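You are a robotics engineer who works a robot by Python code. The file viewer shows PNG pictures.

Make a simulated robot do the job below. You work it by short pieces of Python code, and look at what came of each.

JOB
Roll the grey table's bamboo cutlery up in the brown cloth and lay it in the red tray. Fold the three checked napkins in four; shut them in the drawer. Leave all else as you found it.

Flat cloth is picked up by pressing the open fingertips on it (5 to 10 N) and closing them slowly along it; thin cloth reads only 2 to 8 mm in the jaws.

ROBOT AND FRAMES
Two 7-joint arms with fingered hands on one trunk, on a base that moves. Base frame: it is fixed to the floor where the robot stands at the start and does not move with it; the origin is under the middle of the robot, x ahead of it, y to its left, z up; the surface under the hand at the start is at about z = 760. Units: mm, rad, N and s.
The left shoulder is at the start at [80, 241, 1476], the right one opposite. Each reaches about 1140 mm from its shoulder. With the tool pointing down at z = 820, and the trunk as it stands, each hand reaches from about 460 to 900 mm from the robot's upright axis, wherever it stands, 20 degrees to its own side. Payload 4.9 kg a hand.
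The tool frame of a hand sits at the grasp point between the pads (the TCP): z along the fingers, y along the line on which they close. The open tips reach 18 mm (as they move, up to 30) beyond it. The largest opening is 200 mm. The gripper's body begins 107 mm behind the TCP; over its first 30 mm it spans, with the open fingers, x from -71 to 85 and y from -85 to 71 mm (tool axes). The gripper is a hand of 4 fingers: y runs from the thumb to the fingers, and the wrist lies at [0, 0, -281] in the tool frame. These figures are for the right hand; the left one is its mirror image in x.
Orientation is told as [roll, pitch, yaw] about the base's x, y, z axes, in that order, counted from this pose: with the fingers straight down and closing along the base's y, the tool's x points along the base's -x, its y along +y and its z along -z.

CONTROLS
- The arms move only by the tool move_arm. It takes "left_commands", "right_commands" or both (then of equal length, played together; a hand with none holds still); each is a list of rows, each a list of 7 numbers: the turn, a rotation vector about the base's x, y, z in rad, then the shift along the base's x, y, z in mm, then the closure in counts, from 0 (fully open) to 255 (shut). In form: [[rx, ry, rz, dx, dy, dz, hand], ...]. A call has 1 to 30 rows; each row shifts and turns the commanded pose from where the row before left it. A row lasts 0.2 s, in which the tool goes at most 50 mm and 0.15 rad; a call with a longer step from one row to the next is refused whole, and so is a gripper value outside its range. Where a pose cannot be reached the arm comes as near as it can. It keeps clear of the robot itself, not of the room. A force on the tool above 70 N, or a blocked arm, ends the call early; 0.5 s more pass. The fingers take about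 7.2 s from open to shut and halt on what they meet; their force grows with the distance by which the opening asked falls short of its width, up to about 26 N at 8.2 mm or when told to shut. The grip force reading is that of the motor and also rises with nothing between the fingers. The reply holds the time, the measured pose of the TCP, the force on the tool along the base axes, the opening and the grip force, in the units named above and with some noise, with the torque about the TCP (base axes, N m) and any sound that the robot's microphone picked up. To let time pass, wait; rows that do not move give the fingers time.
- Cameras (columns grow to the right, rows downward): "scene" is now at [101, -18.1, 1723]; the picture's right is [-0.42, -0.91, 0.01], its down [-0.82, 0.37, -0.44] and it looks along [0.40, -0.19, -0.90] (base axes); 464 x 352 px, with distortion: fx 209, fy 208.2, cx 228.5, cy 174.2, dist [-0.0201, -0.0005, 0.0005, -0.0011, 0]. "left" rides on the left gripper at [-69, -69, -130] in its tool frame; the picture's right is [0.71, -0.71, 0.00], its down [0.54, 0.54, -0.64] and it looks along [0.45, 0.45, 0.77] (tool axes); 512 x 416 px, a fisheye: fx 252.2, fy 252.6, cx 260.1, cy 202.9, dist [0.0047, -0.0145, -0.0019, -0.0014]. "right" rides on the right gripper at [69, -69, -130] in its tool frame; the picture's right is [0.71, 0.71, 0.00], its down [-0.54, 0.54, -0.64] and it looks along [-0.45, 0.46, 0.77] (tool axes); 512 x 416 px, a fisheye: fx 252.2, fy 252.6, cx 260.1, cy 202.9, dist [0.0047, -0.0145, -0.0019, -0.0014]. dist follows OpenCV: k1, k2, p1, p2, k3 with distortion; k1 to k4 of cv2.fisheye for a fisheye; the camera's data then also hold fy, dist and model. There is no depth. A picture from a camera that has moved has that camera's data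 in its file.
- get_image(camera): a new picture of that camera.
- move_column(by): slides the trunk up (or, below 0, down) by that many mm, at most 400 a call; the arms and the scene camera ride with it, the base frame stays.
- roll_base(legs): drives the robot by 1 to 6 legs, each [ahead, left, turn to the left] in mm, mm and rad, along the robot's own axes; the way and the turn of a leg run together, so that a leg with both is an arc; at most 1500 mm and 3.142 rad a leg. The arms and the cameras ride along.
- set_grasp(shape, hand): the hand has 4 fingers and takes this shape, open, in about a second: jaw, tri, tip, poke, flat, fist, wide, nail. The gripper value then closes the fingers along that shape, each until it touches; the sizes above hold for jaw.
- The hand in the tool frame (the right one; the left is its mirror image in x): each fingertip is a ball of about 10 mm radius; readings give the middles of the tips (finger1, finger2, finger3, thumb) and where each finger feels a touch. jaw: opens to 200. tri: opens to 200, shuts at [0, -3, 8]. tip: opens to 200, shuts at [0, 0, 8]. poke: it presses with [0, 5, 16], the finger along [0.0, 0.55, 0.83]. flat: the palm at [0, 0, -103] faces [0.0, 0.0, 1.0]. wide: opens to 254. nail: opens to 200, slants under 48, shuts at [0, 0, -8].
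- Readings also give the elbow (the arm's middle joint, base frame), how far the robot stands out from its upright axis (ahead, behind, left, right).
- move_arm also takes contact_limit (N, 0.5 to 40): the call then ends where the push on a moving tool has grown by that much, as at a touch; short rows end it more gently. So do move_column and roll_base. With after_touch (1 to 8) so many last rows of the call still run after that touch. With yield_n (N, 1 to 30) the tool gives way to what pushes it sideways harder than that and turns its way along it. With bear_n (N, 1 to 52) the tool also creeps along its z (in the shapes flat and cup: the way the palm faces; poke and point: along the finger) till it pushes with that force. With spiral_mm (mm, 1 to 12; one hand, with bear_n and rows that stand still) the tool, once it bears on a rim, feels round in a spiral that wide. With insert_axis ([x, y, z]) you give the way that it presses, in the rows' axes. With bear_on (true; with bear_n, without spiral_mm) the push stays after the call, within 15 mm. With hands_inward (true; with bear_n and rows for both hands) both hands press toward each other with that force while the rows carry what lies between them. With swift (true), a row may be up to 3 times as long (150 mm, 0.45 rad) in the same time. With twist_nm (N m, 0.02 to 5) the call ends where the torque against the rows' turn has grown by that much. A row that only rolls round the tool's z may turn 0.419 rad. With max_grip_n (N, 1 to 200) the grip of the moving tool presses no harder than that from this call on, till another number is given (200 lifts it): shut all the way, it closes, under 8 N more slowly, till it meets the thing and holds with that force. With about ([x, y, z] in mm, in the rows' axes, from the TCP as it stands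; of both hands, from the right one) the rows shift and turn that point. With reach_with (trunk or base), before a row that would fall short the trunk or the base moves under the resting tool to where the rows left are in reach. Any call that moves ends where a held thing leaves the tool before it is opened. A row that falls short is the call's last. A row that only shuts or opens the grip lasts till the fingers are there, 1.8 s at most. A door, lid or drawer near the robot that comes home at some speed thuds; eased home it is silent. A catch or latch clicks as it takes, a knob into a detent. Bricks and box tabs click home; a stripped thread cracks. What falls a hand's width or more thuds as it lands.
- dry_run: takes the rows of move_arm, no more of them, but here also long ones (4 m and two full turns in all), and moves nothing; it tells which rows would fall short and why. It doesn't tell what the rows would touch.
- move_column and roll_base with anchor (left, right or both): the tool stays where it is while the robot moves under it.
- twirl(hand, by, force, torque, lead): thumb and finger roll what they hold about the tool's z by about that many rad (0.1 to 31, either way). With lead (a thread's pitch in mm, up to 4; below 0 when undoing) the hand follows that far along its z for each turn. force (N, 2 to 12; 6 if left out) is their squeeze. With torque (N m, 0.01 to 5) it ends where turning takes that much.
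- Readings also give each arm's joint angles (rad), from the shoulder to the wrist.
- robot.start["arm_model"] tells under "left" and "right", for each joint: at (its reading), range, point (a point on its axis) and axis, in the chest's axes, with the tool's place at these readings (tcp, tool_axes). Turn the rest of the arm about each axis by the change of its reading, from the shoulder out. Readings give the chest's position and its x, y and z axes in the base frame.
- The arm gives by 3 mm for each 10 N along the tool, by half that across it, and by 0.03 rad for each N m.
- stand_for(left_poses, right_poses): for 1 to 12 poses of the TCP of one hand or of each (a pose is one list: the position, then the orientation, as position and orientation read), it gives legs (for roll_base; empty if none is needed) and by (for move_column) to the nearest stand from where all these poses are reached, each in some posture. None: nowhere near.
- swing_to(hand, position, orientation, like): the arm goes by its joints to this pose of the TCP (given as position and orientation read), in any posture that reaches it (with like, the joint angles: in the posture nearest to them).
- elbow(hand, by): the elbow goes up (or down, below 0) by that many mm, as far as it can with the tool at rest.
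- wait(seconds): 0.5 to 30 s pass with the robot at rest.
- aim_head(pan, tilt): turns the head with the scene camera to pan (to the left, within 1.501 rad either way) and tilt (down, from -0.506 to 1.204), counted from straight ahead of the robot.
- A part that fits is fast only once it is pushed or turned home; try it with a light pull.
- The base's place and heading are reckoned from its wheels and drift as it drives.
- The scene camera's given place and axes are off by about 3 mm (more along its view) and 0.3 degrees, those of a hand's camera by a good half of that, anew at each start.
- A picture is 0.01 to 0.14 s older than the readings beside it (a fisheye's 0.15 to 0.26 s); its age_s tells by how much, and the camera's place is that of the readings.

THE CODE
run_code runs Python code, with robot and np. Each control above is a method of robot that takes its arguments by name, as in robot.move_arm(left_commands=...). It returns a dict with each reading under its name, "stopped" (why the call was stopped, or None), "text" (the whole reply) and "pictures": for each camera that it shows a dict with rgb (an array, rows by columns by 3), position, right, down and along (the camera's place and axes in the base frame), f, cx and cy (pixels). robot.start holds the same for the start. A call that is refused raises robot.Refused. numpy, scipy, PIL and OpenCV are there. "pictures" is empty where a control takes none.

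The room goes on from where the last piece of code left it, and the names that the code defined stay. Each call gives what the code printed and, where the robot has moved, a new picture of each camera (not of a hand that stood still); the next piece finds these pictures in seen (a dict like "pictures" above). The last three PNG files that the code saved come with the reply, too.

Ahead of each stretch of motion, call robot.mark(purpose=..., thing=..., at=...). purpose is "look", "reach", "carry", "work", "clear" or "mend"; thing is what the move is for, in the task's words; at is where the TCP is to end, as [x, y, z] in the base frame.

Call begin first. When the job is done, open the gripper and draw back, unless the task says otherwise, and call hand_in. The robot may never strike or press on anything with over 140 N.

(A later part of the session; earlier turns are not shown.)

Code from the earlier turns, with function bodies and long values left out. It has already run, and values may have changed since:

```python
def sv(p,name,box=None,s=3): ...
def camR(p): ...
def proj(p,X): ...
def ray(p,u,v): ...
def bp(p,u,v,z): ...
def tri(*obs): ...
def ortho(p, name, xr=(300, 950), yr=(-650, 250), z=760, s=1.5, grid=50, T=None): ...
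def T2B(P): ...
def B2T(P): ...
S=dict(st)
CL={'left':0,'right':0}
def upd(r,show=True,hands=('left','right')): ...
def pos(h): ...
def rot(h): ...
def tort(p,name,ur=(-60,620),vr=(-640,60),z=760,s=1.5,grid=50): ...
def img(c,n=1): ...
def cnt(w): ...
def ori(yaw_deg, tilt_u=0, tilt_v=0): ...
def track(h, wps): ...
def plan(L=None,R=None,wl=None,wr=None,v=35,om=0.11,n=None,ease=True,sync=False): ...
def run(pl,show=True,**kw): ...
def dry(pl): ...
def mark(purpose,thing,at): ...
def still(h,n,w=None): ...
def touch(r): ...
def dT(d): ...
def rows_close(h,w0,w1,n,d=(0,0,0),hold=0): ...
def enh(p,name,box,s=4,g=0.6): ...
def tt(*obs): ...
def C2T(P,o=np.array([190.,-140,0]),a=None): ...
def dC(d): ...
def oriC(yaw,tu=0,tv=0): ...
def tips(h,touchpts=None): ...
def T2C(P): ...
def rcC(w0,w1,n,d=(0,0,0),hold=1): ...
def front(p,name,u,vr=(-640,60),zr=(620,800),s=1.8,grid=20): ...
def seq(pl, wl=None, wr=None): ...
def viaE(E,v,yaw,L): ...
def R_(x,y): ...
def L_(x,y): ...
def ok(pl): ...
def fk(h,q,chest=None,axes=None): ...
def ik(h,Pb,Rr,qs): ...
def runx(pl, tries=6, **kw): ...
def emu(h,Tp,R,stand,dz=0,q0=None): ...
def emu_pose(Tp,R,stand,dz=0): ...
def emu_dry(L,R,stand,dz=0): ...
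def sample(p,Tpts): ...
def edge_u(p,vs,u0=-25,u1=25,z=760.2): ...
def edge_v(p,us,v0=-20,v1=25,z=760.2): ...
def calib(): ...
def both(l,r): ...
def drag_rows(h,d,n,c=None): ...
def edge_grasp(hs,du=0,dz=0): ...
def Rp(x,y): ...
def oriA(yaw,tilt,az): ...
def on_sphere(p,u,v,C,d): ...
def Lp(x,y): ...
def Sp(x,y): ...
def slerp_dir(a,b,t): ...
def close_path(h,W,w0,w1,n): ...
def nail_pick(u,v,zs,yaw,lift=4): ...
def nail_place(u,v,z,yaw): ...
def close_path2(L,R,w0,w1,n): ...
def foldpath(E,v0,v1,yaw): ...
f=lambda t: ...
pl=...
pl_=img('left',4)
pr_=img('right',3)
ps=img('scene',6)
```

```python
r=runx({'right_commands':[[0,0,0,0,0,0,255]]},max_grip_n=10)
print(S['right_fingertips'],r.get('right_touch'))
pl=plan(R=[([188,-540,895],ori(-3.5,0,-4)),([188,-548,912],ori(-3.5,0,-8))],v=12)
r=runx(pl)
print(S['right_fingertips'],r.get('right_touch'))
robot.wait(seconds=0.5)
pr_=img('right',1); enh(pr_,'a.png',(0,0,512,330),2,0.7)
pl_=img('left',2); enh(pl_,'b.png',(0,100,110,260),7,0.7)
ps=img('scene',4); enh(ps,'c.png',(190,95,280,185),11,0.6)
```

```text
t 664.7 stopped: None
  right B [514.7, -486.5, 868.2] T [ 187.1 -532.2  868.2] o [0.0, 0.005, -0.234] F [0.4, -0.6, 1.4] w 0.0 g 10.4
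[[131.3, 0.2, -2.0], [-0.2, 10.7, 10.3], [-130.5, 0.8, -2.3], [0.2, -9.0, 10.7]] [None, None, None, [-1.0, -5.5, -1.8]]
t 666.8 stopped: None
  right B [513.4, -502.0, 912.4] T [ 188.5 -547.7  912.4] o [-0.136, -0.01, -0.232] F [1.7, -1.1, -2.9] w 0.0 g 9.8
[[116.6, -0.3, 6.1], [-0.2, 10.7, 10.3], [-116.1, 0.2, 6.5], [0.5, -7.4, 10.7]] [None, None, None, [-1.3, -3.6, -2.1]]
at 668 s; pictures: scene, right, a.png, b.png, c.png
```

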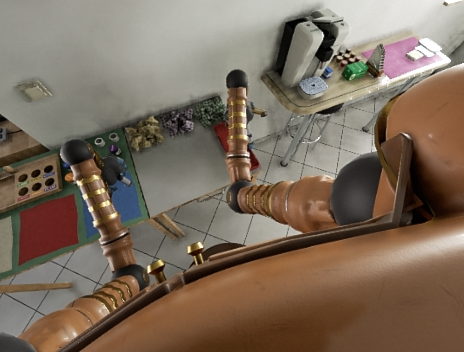

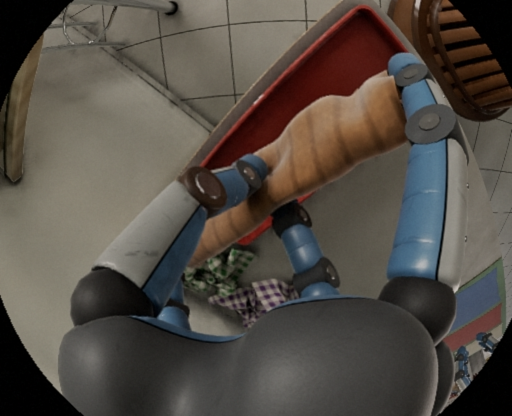

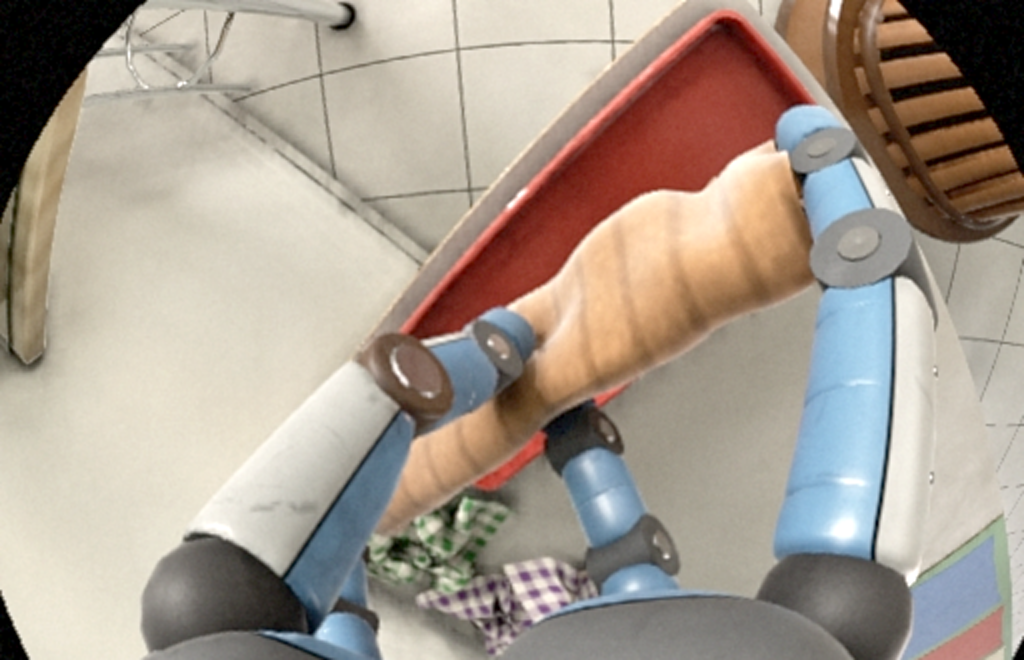

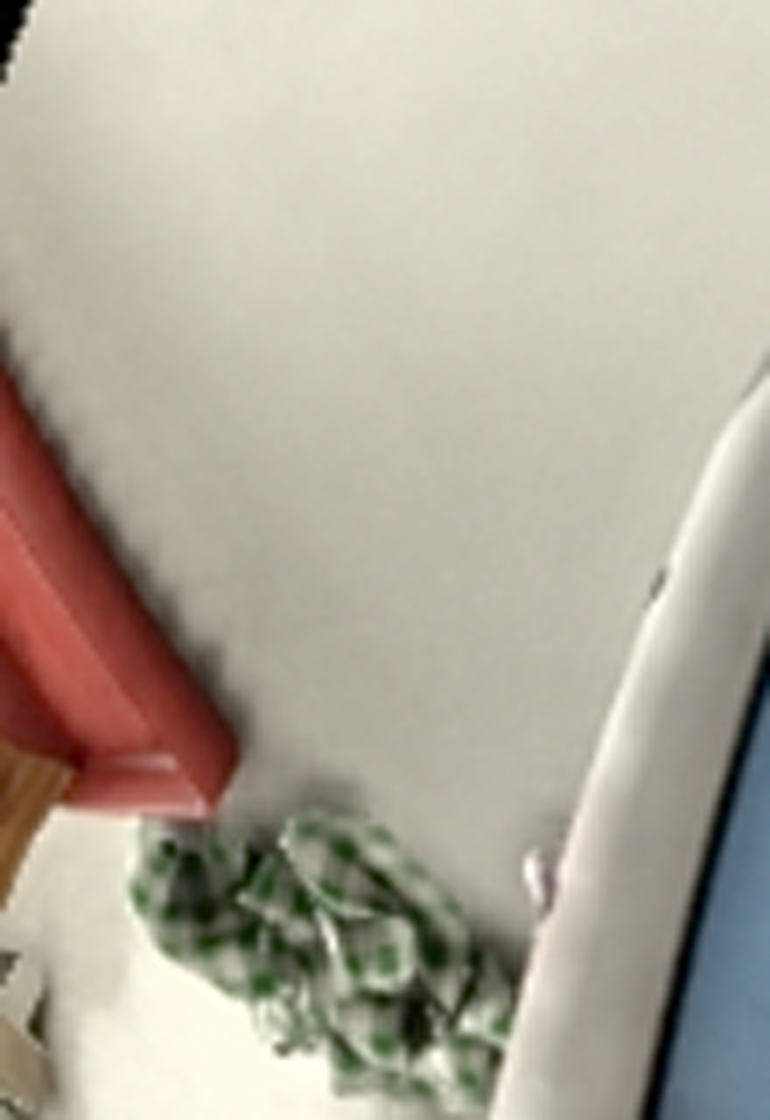

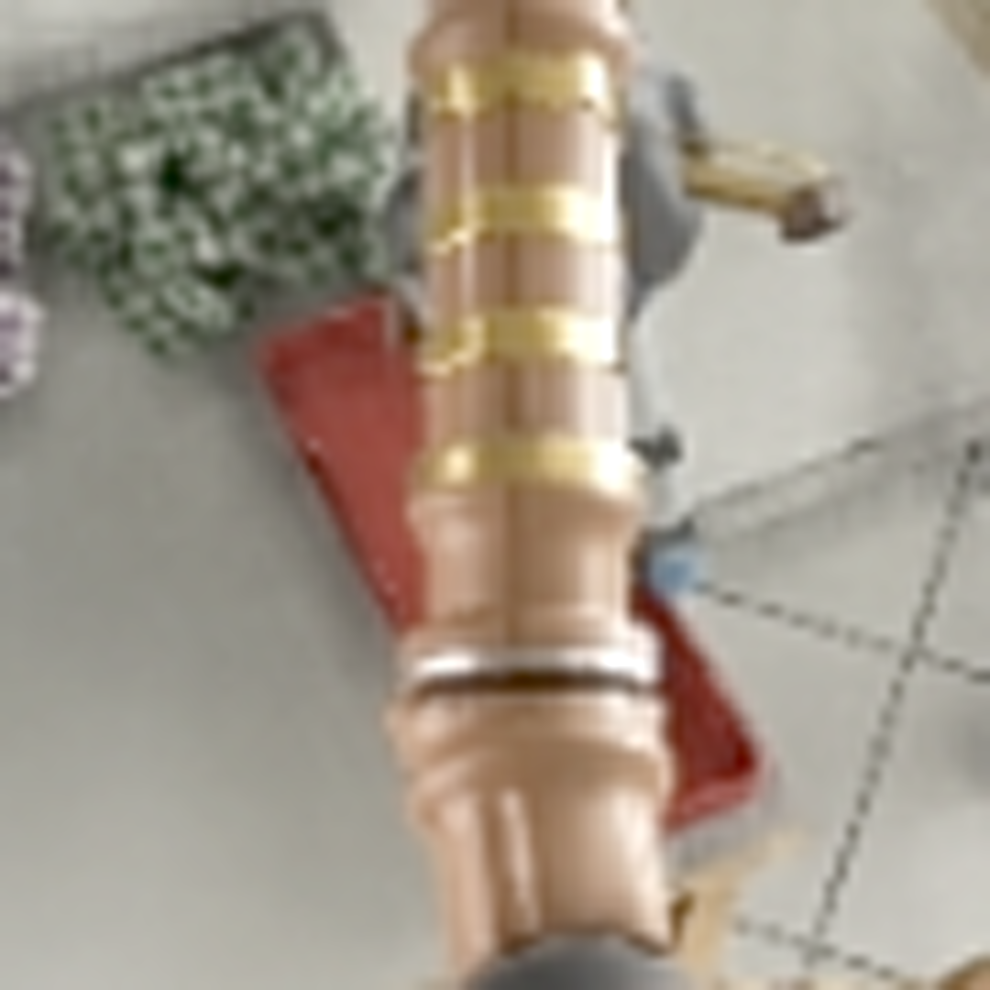

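```python
print(tt((ps,190+395/11,95+320/11),(pl_,72/7,100+765/7)))
pl=plan(R=[([188,-549,880],ori(-3.5,0,-8)),([188,-543,858],ori(-3.5,0,-6)),([188,-526,838],ori(-3,0,-2))],v=9)
r=runx(pl)
print(S['right_fingertips'],r.get('right_touch'))
pr_=img('right',1); enh(pr_,'a.png',(0,0,512,330),2,0.7)
pl_=img('left',2); enh(pl_,'b.png',(0,100,110,260),7,0.7)
ps=img('scene',4); enh(ps,'c.png',(190,95,280,185),11,0.6)
```

```text
(array([ 322.9, -527.1,  792.3]), array([6.4, 6.4]))
t 670.4 stopped: None
  right B [516.1, -480.5, 837.8] T [ 187.5 -526.1  837.8] o [-0.042, -0.003, -0.222] F [-0.4, -0.5, -1.7] w 0.0 g 10.1
[[116.6, -0.3, 6.1], [-0.2, 10.7, 10.3], [-116.1, 0.2, 6.5], [0.5, -7.4, 10.7]] [None, None, None, [-0.4, -3.8, -2.7]]
at 670 s; pictures: scene, right, a.png, b.png, c.png
```

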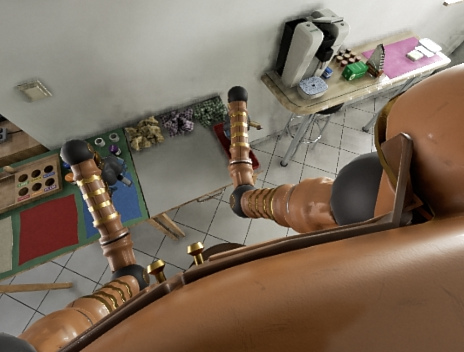

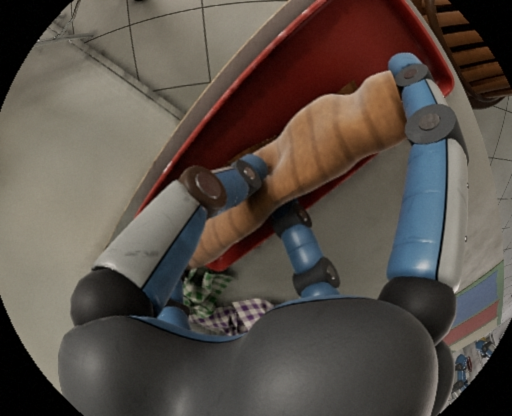

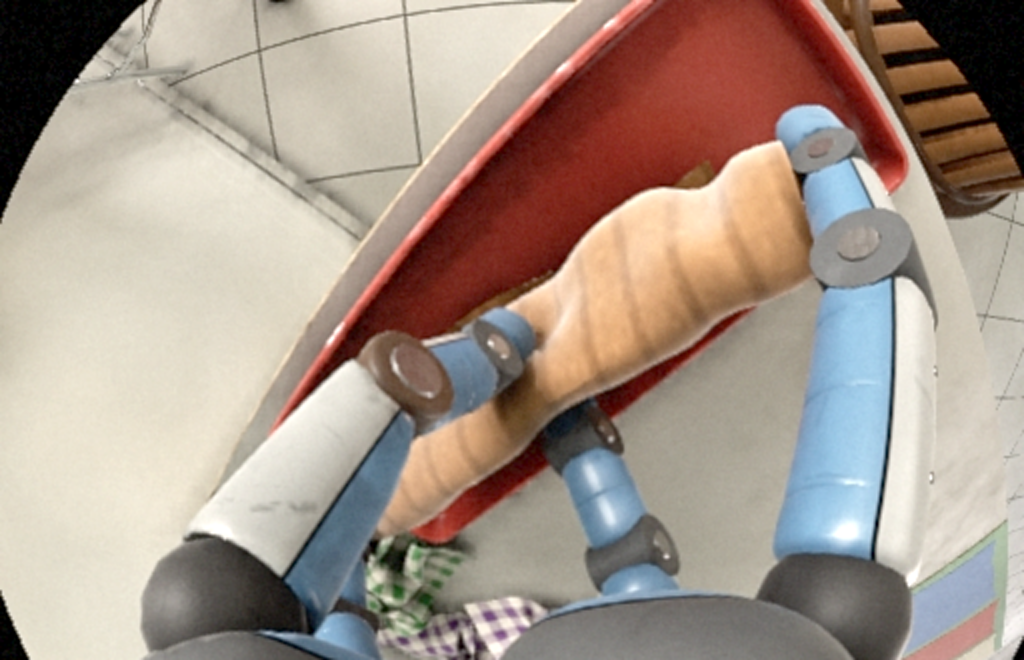

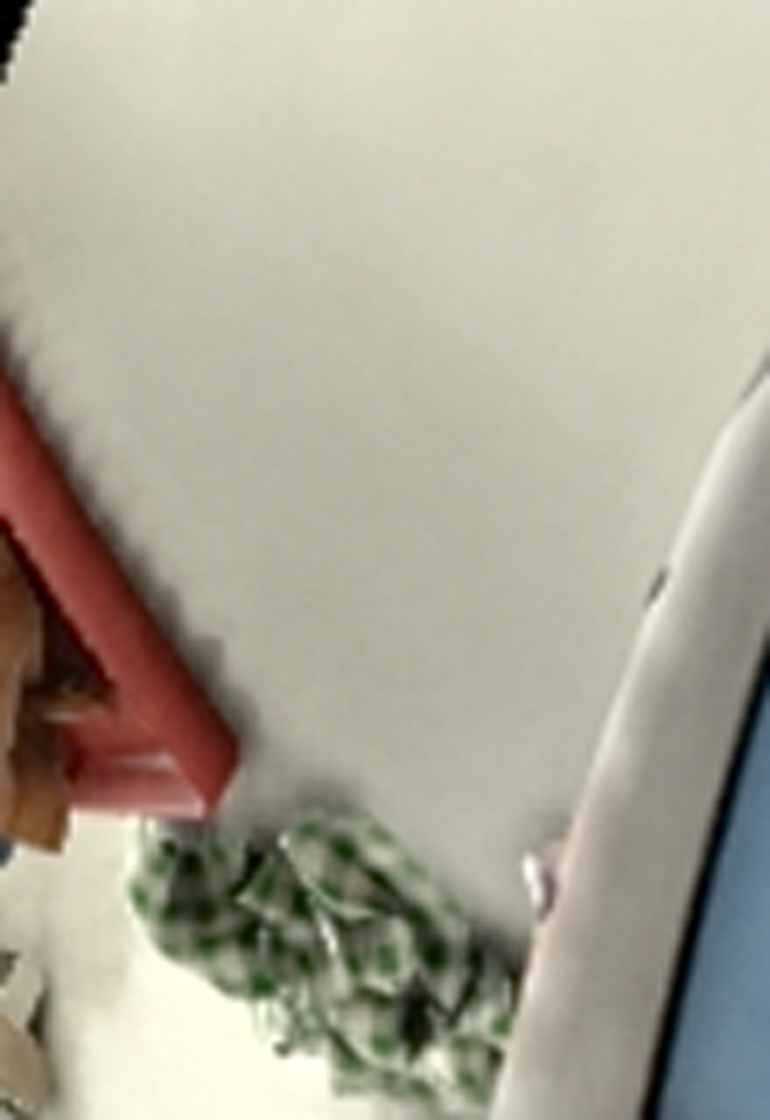

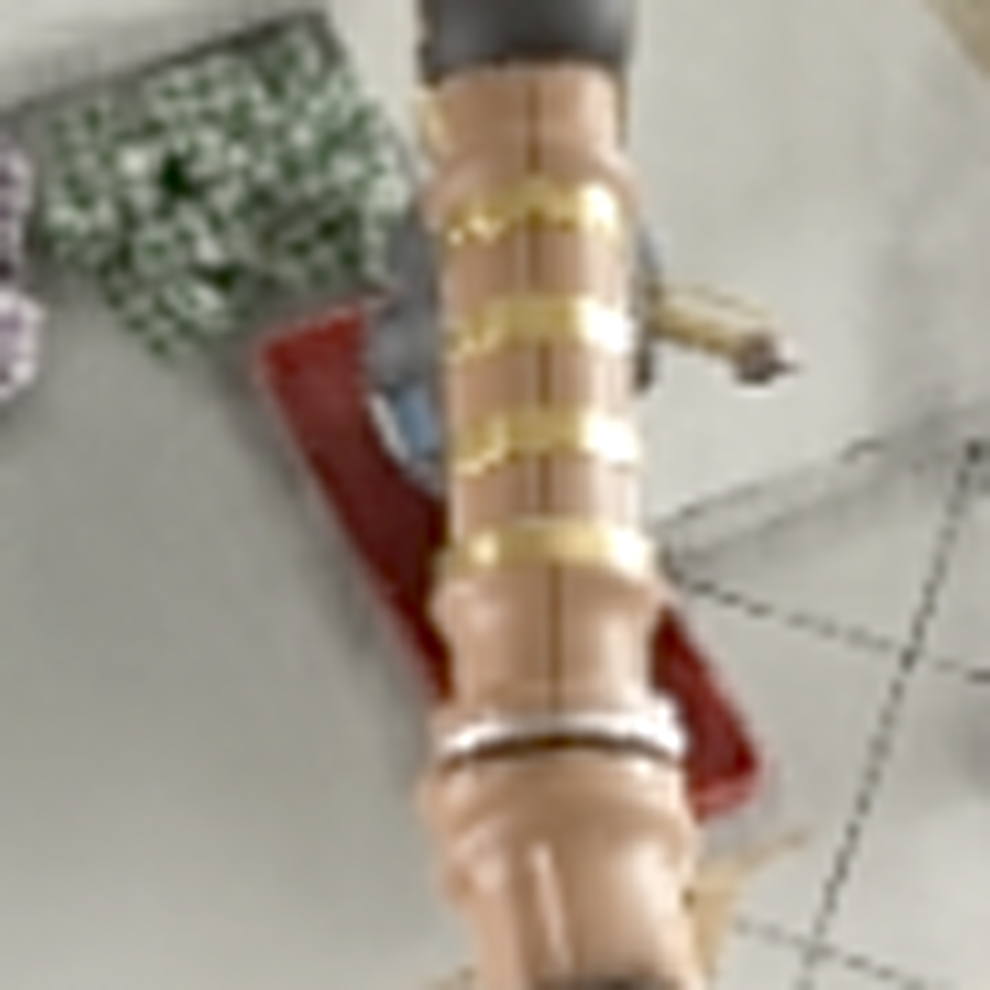

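```python
pl=plan(R=[([188,-509,816],ori(-2.5,0,3)),([188,-503,800],ori(-2.5,0,8)),([188,-504,791],ori(-2.5,0,10))],v=8)
r=runx(pl,contact_limit=8)
pr_=img('right',1); enh(pr_,'a.png',(0,0,512,330),2,0.7)
mark('clear','cutlery roll',[188,-510,870])
r=runx({'right_commands':rows_close('right',0,70,13,(0,-6,4))})
print(S['right_fingertips'],r.get('right_touch'))
pr_=img('right',1); enh(pr_,'b.png',(0,0,512,330),2,0.7)
```

```text
t 673.0 stopped: stopped in row 8 (right hand): the force on the tool changed by as much as was asked; the commanded pose now lies on the row's line, as far along as the tool got
  right B [521.7, -458.1, 806.4] T [ 189.1 -503.1  806.4] o [0.131, 0.003, -0.218] F [-0.2, -1.4, 1.6] w 0.0 g 9.8
t 678.8 stopped: None
  right B [519.5, -463.6, 810.4] T [ 187.9 -508.9  810.4] o [0.147, 0.004, -0.216] F [-0.3, 0.5, -2.4] w 68.0 g 0.1
[[144.9, -0.3, -12.0], [0.0, 44.9, 8.2], [-146.1, 0.5, -12.9], [0.6, -43.9, 7.9]] None
at 679 s; pictures: scene, right, a.png, b.png
```

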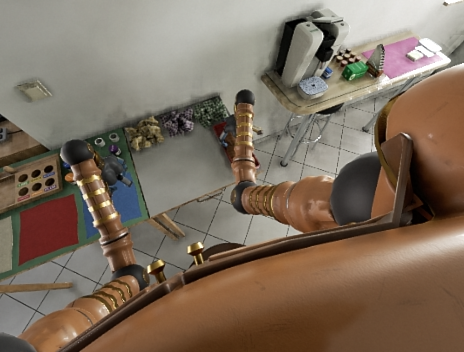

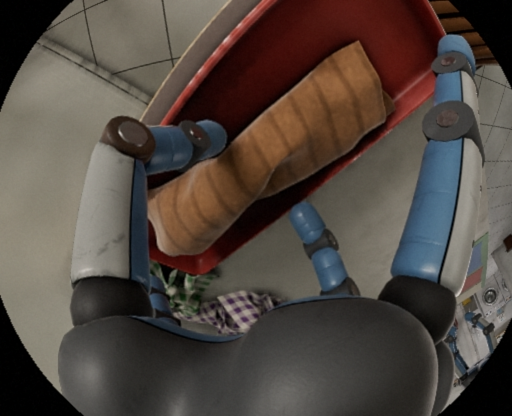

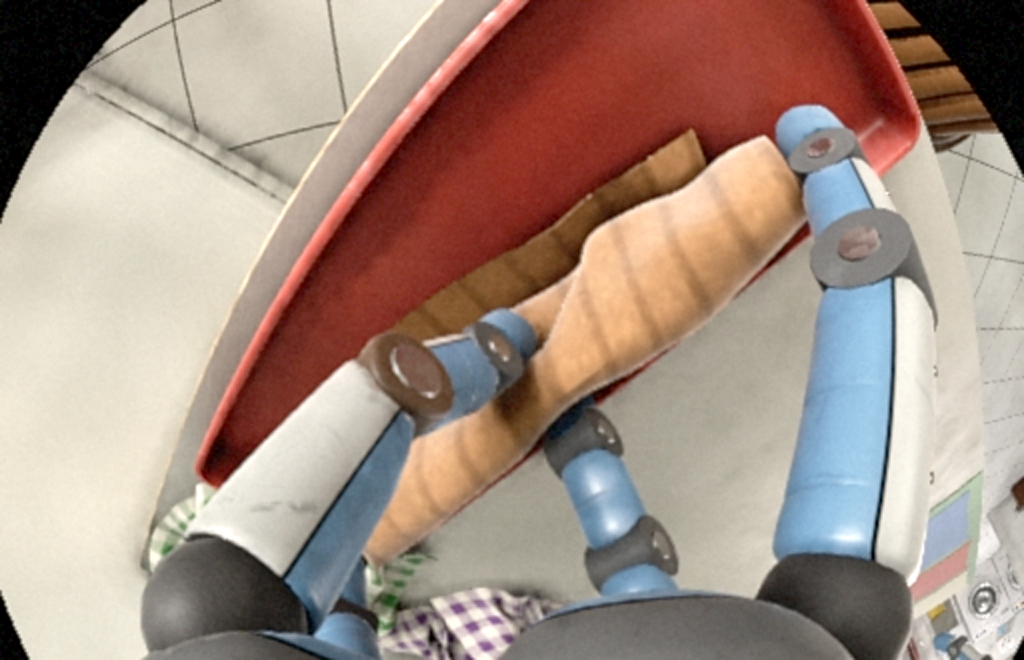

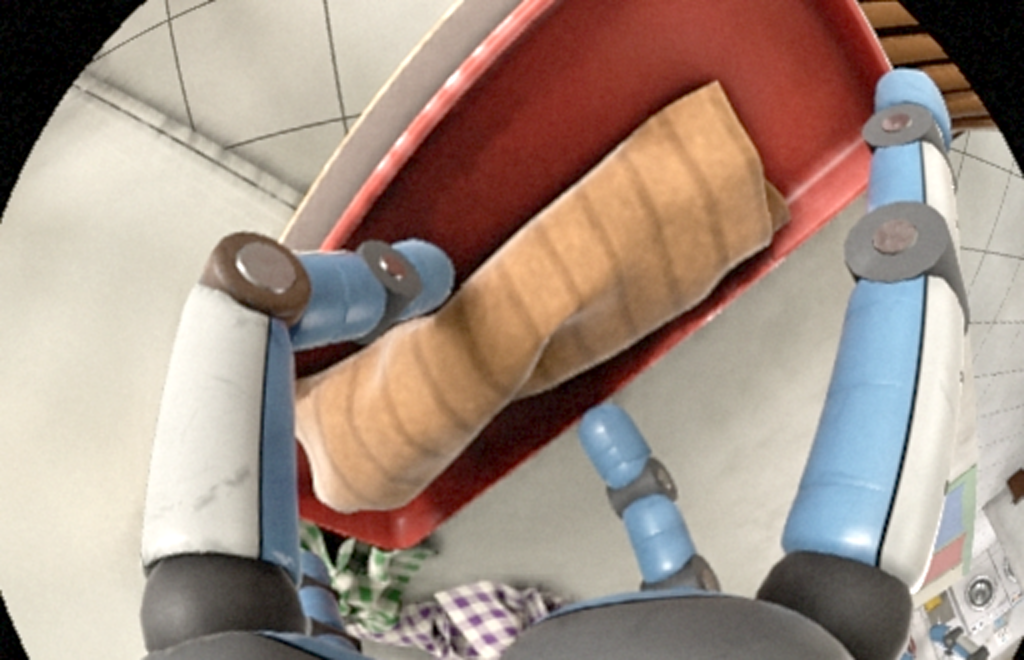

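```python
pl=plan(R=[([188,-510,850],ori(-4,0,6)),([195,-470,915],ori(-22,6,0)),([215,-400,940],ori(-45,12))],v=25)
if ok(pl):
    r=runx(pl)
    pr_=img('right',3); enh(pr_,'a.png',(0,0,512,416),2,0.7)
    tort(pr_,'b.png',(0,380),(-620,-420),780,2.5,20)
    ps=img('scene',6); enh(ps,'c.png',(120,85,280,205),6,0.7)
```

```text
dry: 11 every row is in reach
right fingertips at the last pose, as now bent (base frame): [[482.0, -242.0, 930.0], [602.0, -336.0, 938.0], [643.0, -480.0, 974.0], [530.0, -387.0, 925.0]]
t 681.5 stopped: None
  right B [564.8, -361.3, 939.5] T [ 214.9 -400.3  939.5] o [0.145, -0.147, -0.974] F [-0.6, -2.0, -2.3] w 68.0 g 0.2
at 681 s; pictures: scene, right, a.png, b.png, c.png
```

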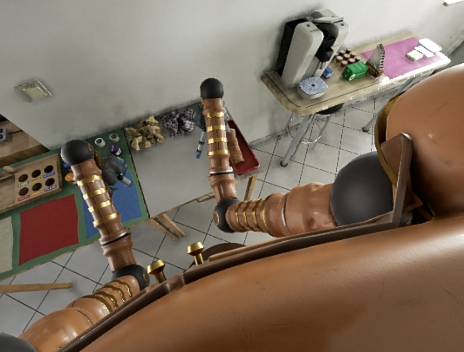

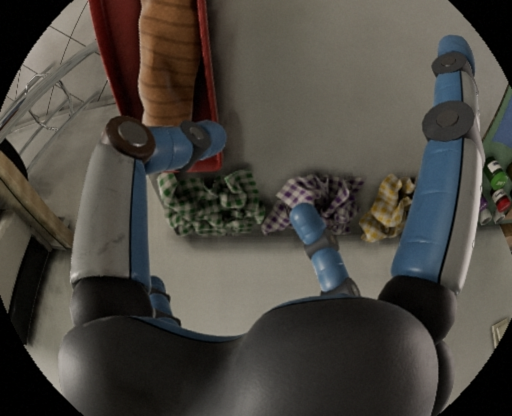

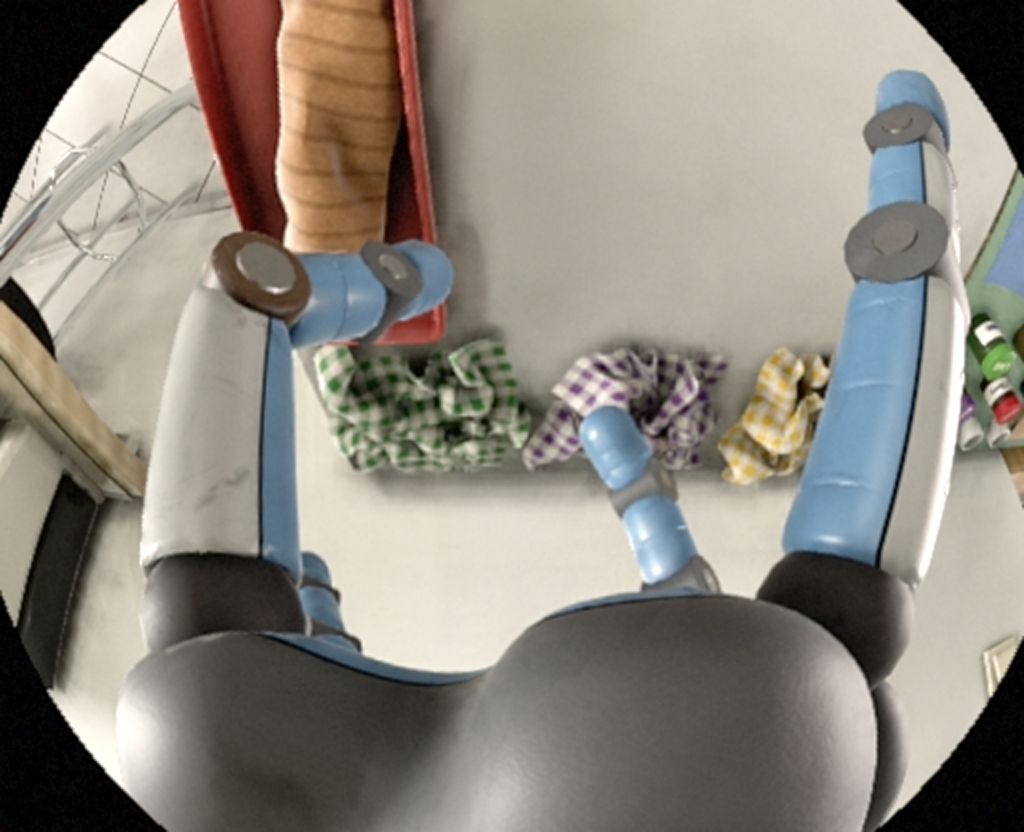

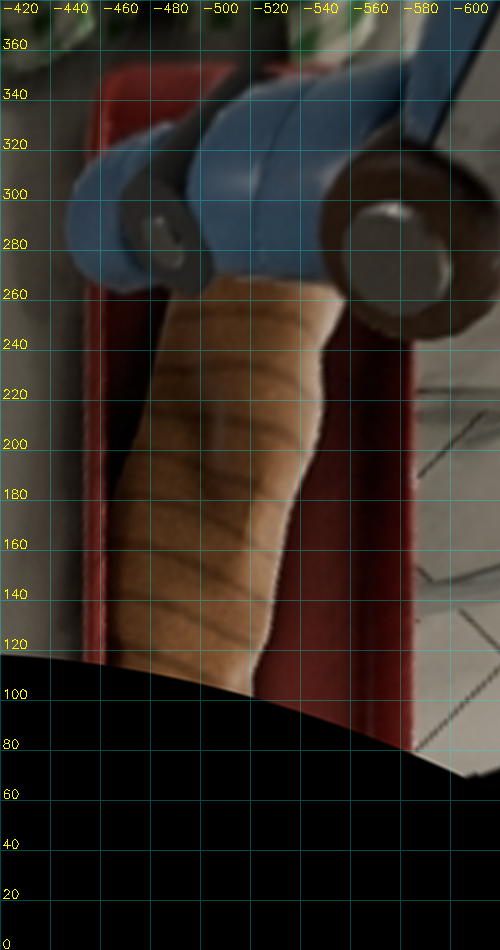

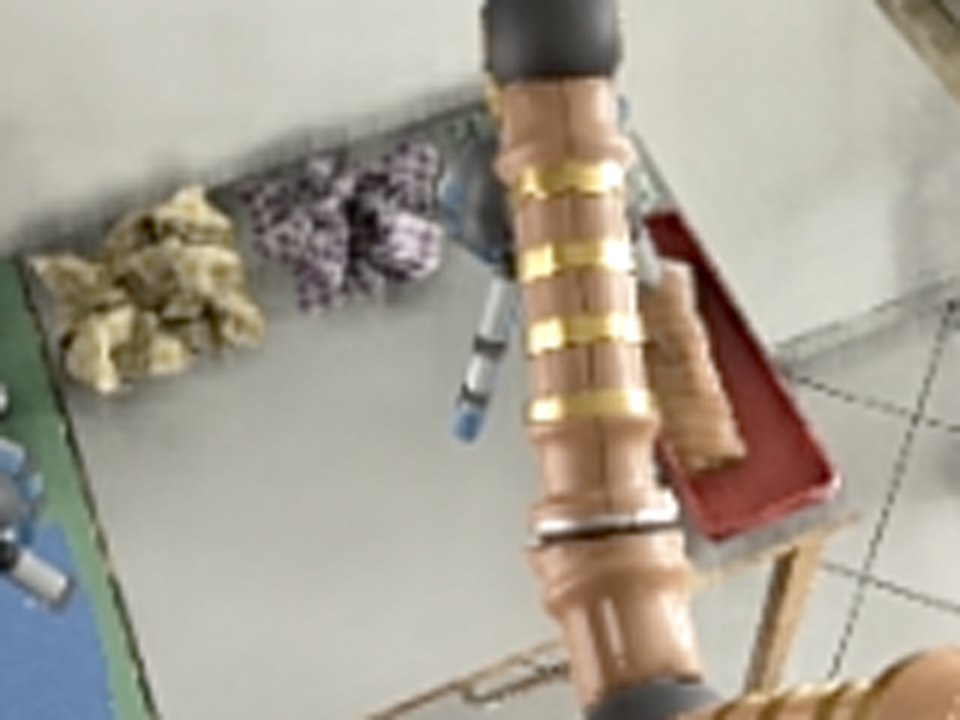

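```python
mark('reach','purple checked napkin',[380,-300,800])
r=robot.set_grasp(shape='jaw',hand='right'); upd(r,False); CL['right']=0
pl=plan(L=[([240,-40,920],ori(-135,10)),([330,-130,900],ori(-135,14))],R=[([280,-400,925],ori(-45,13)),([335,-400,900],ori(-45,14))],wl=110,wr=130,v=25,sync=True)
if ok(pl):
    r=runx(pl)
    pr_=img('right',4); pl_=img('left',4)
    enh(pr_,'a.png',(100,60,480,300),2.7,0.8); enh(pl_,'b.png',(30,60,410,300),2.7,0.8)
```

```text
dry: 13 every row is in reach
left fingertips at the last pose, as now bent (base frame): [[699.0, -135.0, 887.0], [745.0, -144.0, 899.0], [754.0, -95.0, 899.0], [707.0, -87.0, 887.0]]
right fingertips at the last pose, as now bent (base frame): [[624.0, -292.0, 874.0], [773.0, -318.0, 912.0], [747.0, -472.0, 911.0], [597.0, -445.0, 873.0]]
t 685.6 stopped: None
  left B [724.5, -114.9, 899.9] T [ 329.8 -130.1  899.9] o [0.171, 0.173, -2.513] F [1.2, -0.8, -1.2] w 109.2 g 0.0
  right B [683.7, -381.0, 899.7] T [ 335.4 -399.2  899.7] o [0.178, -0.168, -0.972] F [0.1, -0.9, -0.9] w 130.3 g 0.1
at 686 s; pictures: scene, right, left, a.png, b.png
```

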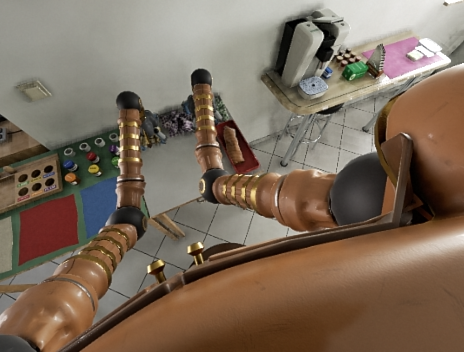

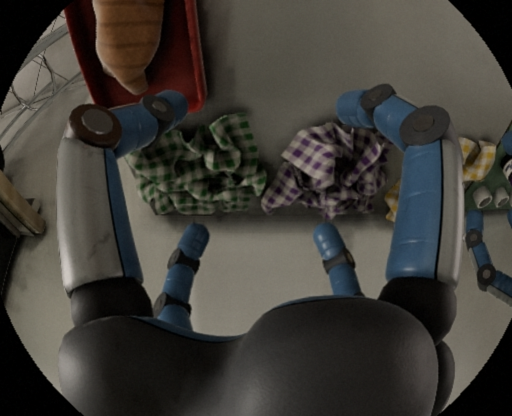

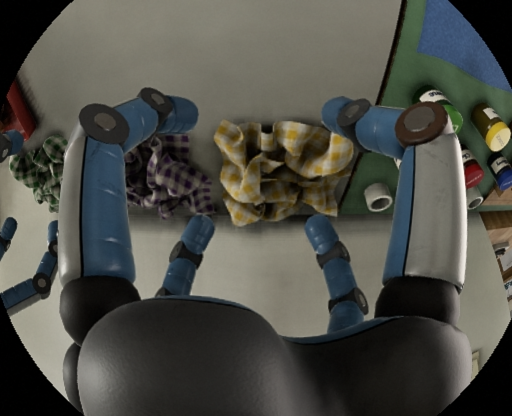

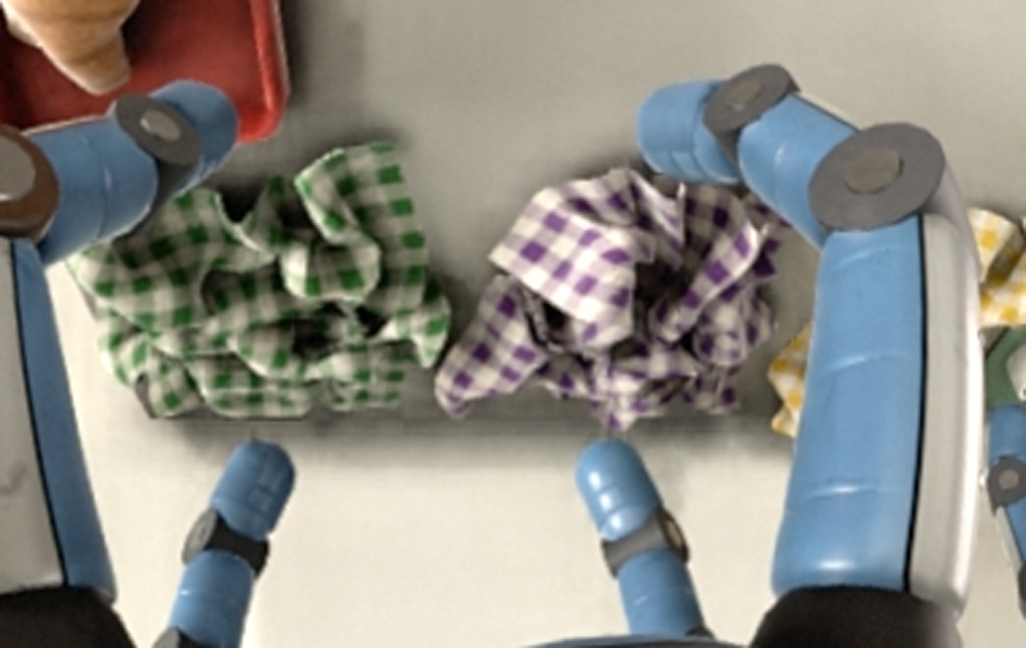

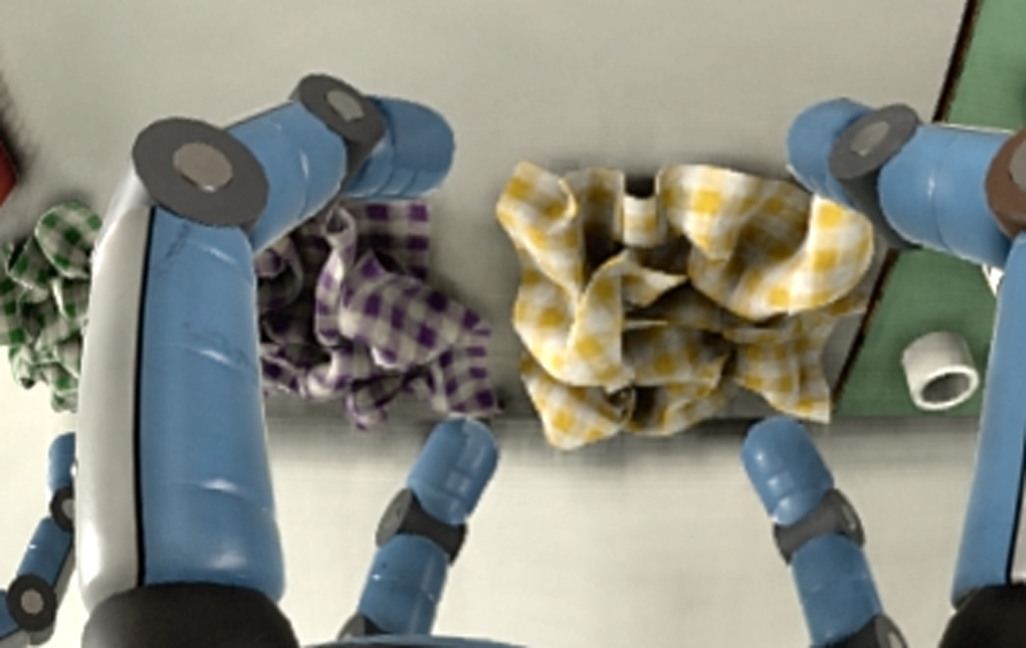

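```python
pr_=img('right',8); pl_=img('left',8)
enh(pr_,'a.png',(250,105,410,230),7,0.7); enh(pl_,'b.png',(110,115,230,230),8,0.55); enh(pr_,'c.png',(70,0,280,225),4.5,0.7)
```

```text
at 686 s; pictures: a.png, b.png, c.png
```

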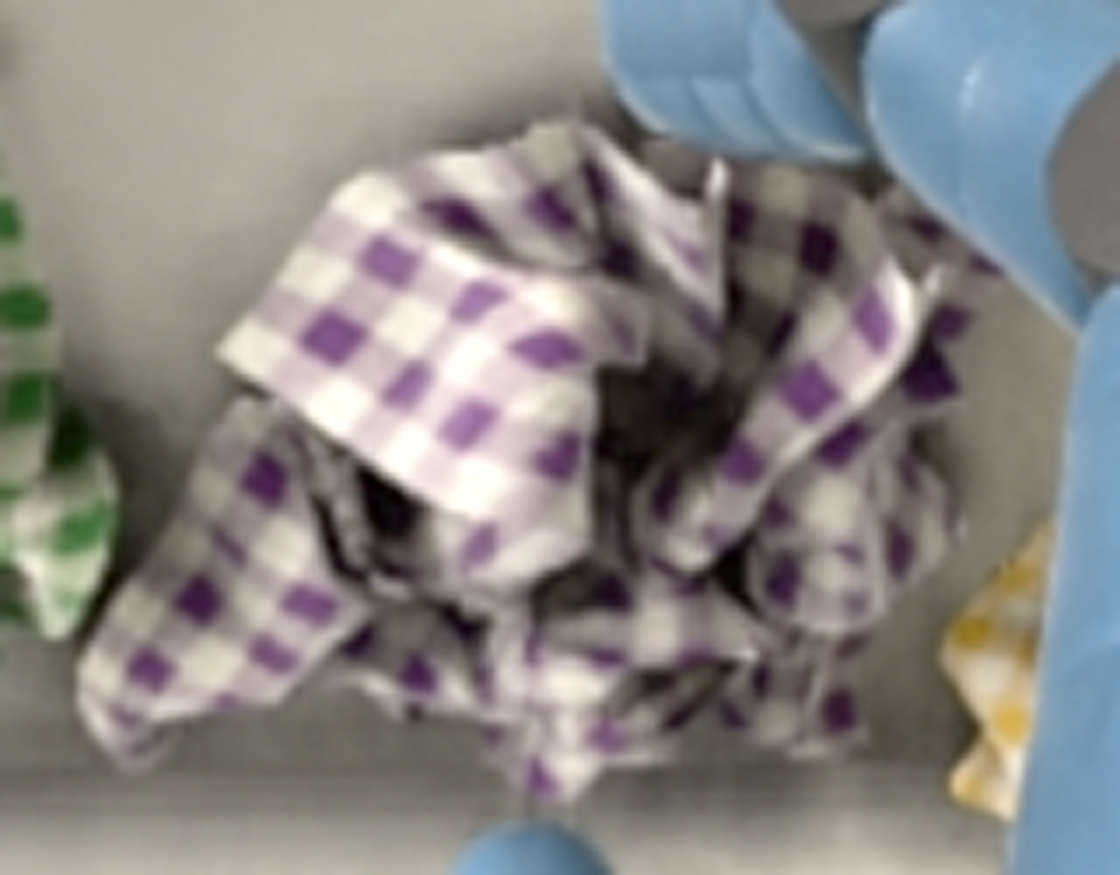

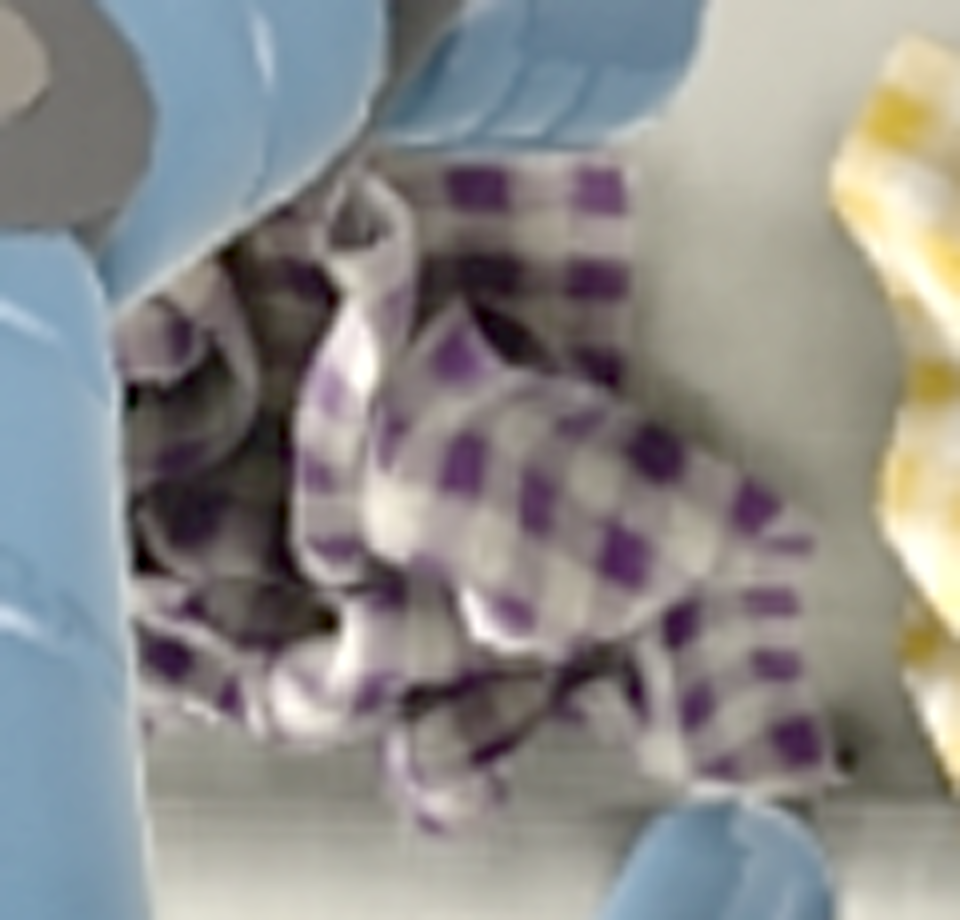

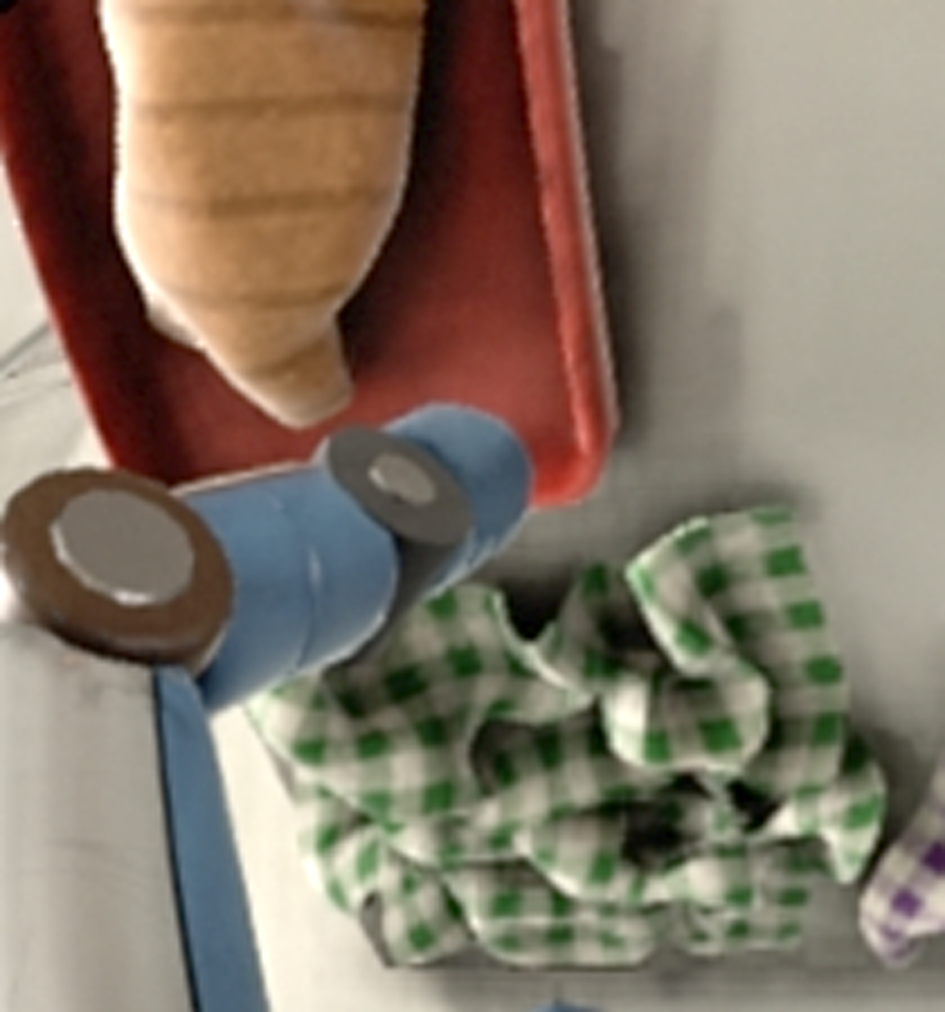

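```python
pr0=pr_; pl0=pl_
for x,y in [(110+478/8,115+188/8),(110+602/8,115+188/8),(110+598/8,115+278/8),(110+630/8,115+155/8),(110+835/8,115+775/8)]:
    print(B2T(bp(pl0,x,y,763)).round(1))
for z in (770,790,810,830): print(z,B2T(bp(pr0,250+218/7,105+352/7,z)).round(1))
tort(pl0,'a.png',(330,600),(-330,30),765,2.8,20)
tort(pr0,'b.png',(330,600),(-600,-200),780,2.5,20)
ps=img('scene',8); enh(ps,'c.png',(125,90,235,160),9,0.7)
```

```text
[ 395.6 -243.1  763. ]
[ 397.1 -222.7  763. ]
[ 415.8 -227.4  763. ]
[ 390.9 -216.9  763. ]
[ 558.4 -208.1  763. ]
770 [ 427.2 -372.3  770. ]
790 [ 408.5 -374.7  790. ]
810 [ 389.7 -377.1  810. ]
830 [ 371.  -379.6  830. ]
at 686 s; pictures: a.png, b.png, c.png
```

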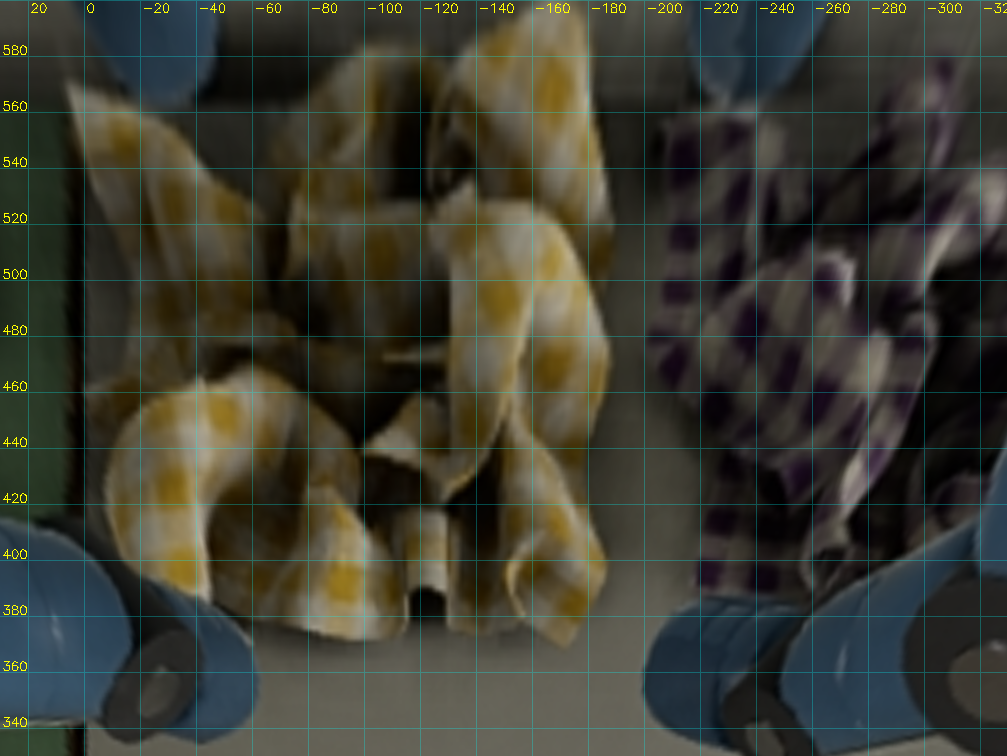

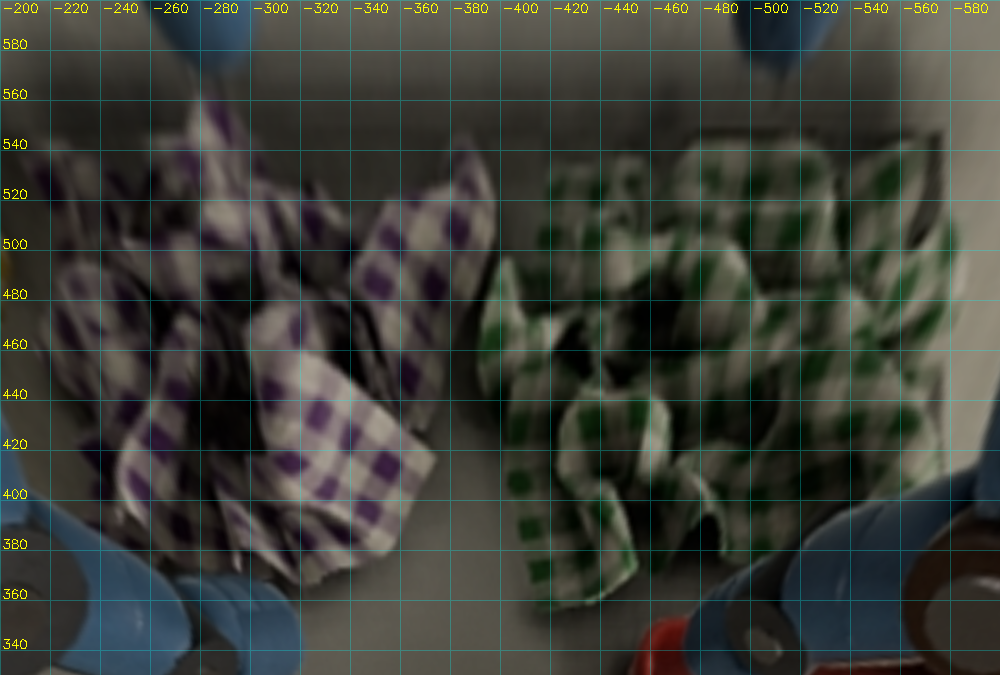

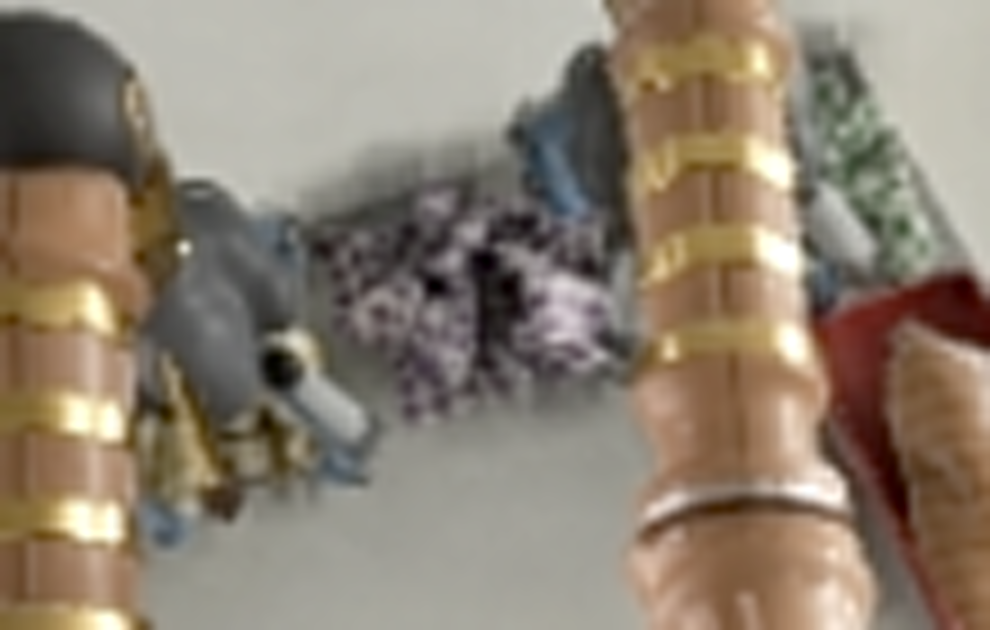

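```python
mark('reach','purple checked napkin (near right corner)',[405,-360,783])
pl=plan(L=[([360,-150,905],ori(-135,6))],R=[([398,-385,905],ori(-45,4))],wl=44,wr=60,n=13)
if ok(pl):
    r=runx(pl)
    r=robot.move_column(by=-60); upd(r)
    pr_=img('right',6); pl_=img('left',6)
    enh(pr_,'a.png',(130,30,450,270),3.3,0.7); enh(pl_,'b.png',(0,30,380,300),2.7,0.7)
```

```text
dry: 13 every row is in reach
left fingertips at the last pose, as now bent (base frame): [[699.0, -177.0, 893.0], [787.0, -193.0, 903.0], [803.0, -103.0, 903.0], [714.0, -87.0, 893.0]]
right fingertips at the last pose, as now bent (base frame): [[705.0, -317.0, 894.0], [808.0, -336.0, 902.0], [791.0, -440.0, 902.0], [686.0, -421.0, 894.0]]
t 688.4 stopped: None
  left B [750.7, -139.6, 905.1] T [ 359.9 -149.9  905.1] o [0.075, 0.073, -2.522] F [2.3, -2.5, -2.3] w 42.2 g 0.0
  right B [747.7, -377.9, 905.4] T [ 397.9 -385.1  905.4] o [0.052, -0.051, -0.958] F [0.8, -1.4, 0.3] w 59.4 g 0.0
t 689.7 stopped: None
  left B [750.1, -139.1, 846.1] T [ 359.2 -149.5  846.1] o [0.075, 0.073, -2.522] F [1.2, 0.4, -2.2] w 42.2 g 0.1
  right B [747.5, -377.5, 846.4] T [ 397.7 -384.8  846.4] o [0.054, -0.052, -0.958] F [1.0, -1.0, -1.2] w 59.4 g 0.2
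at 690 s; pictures: scene, right, left, a.png, b.png
```

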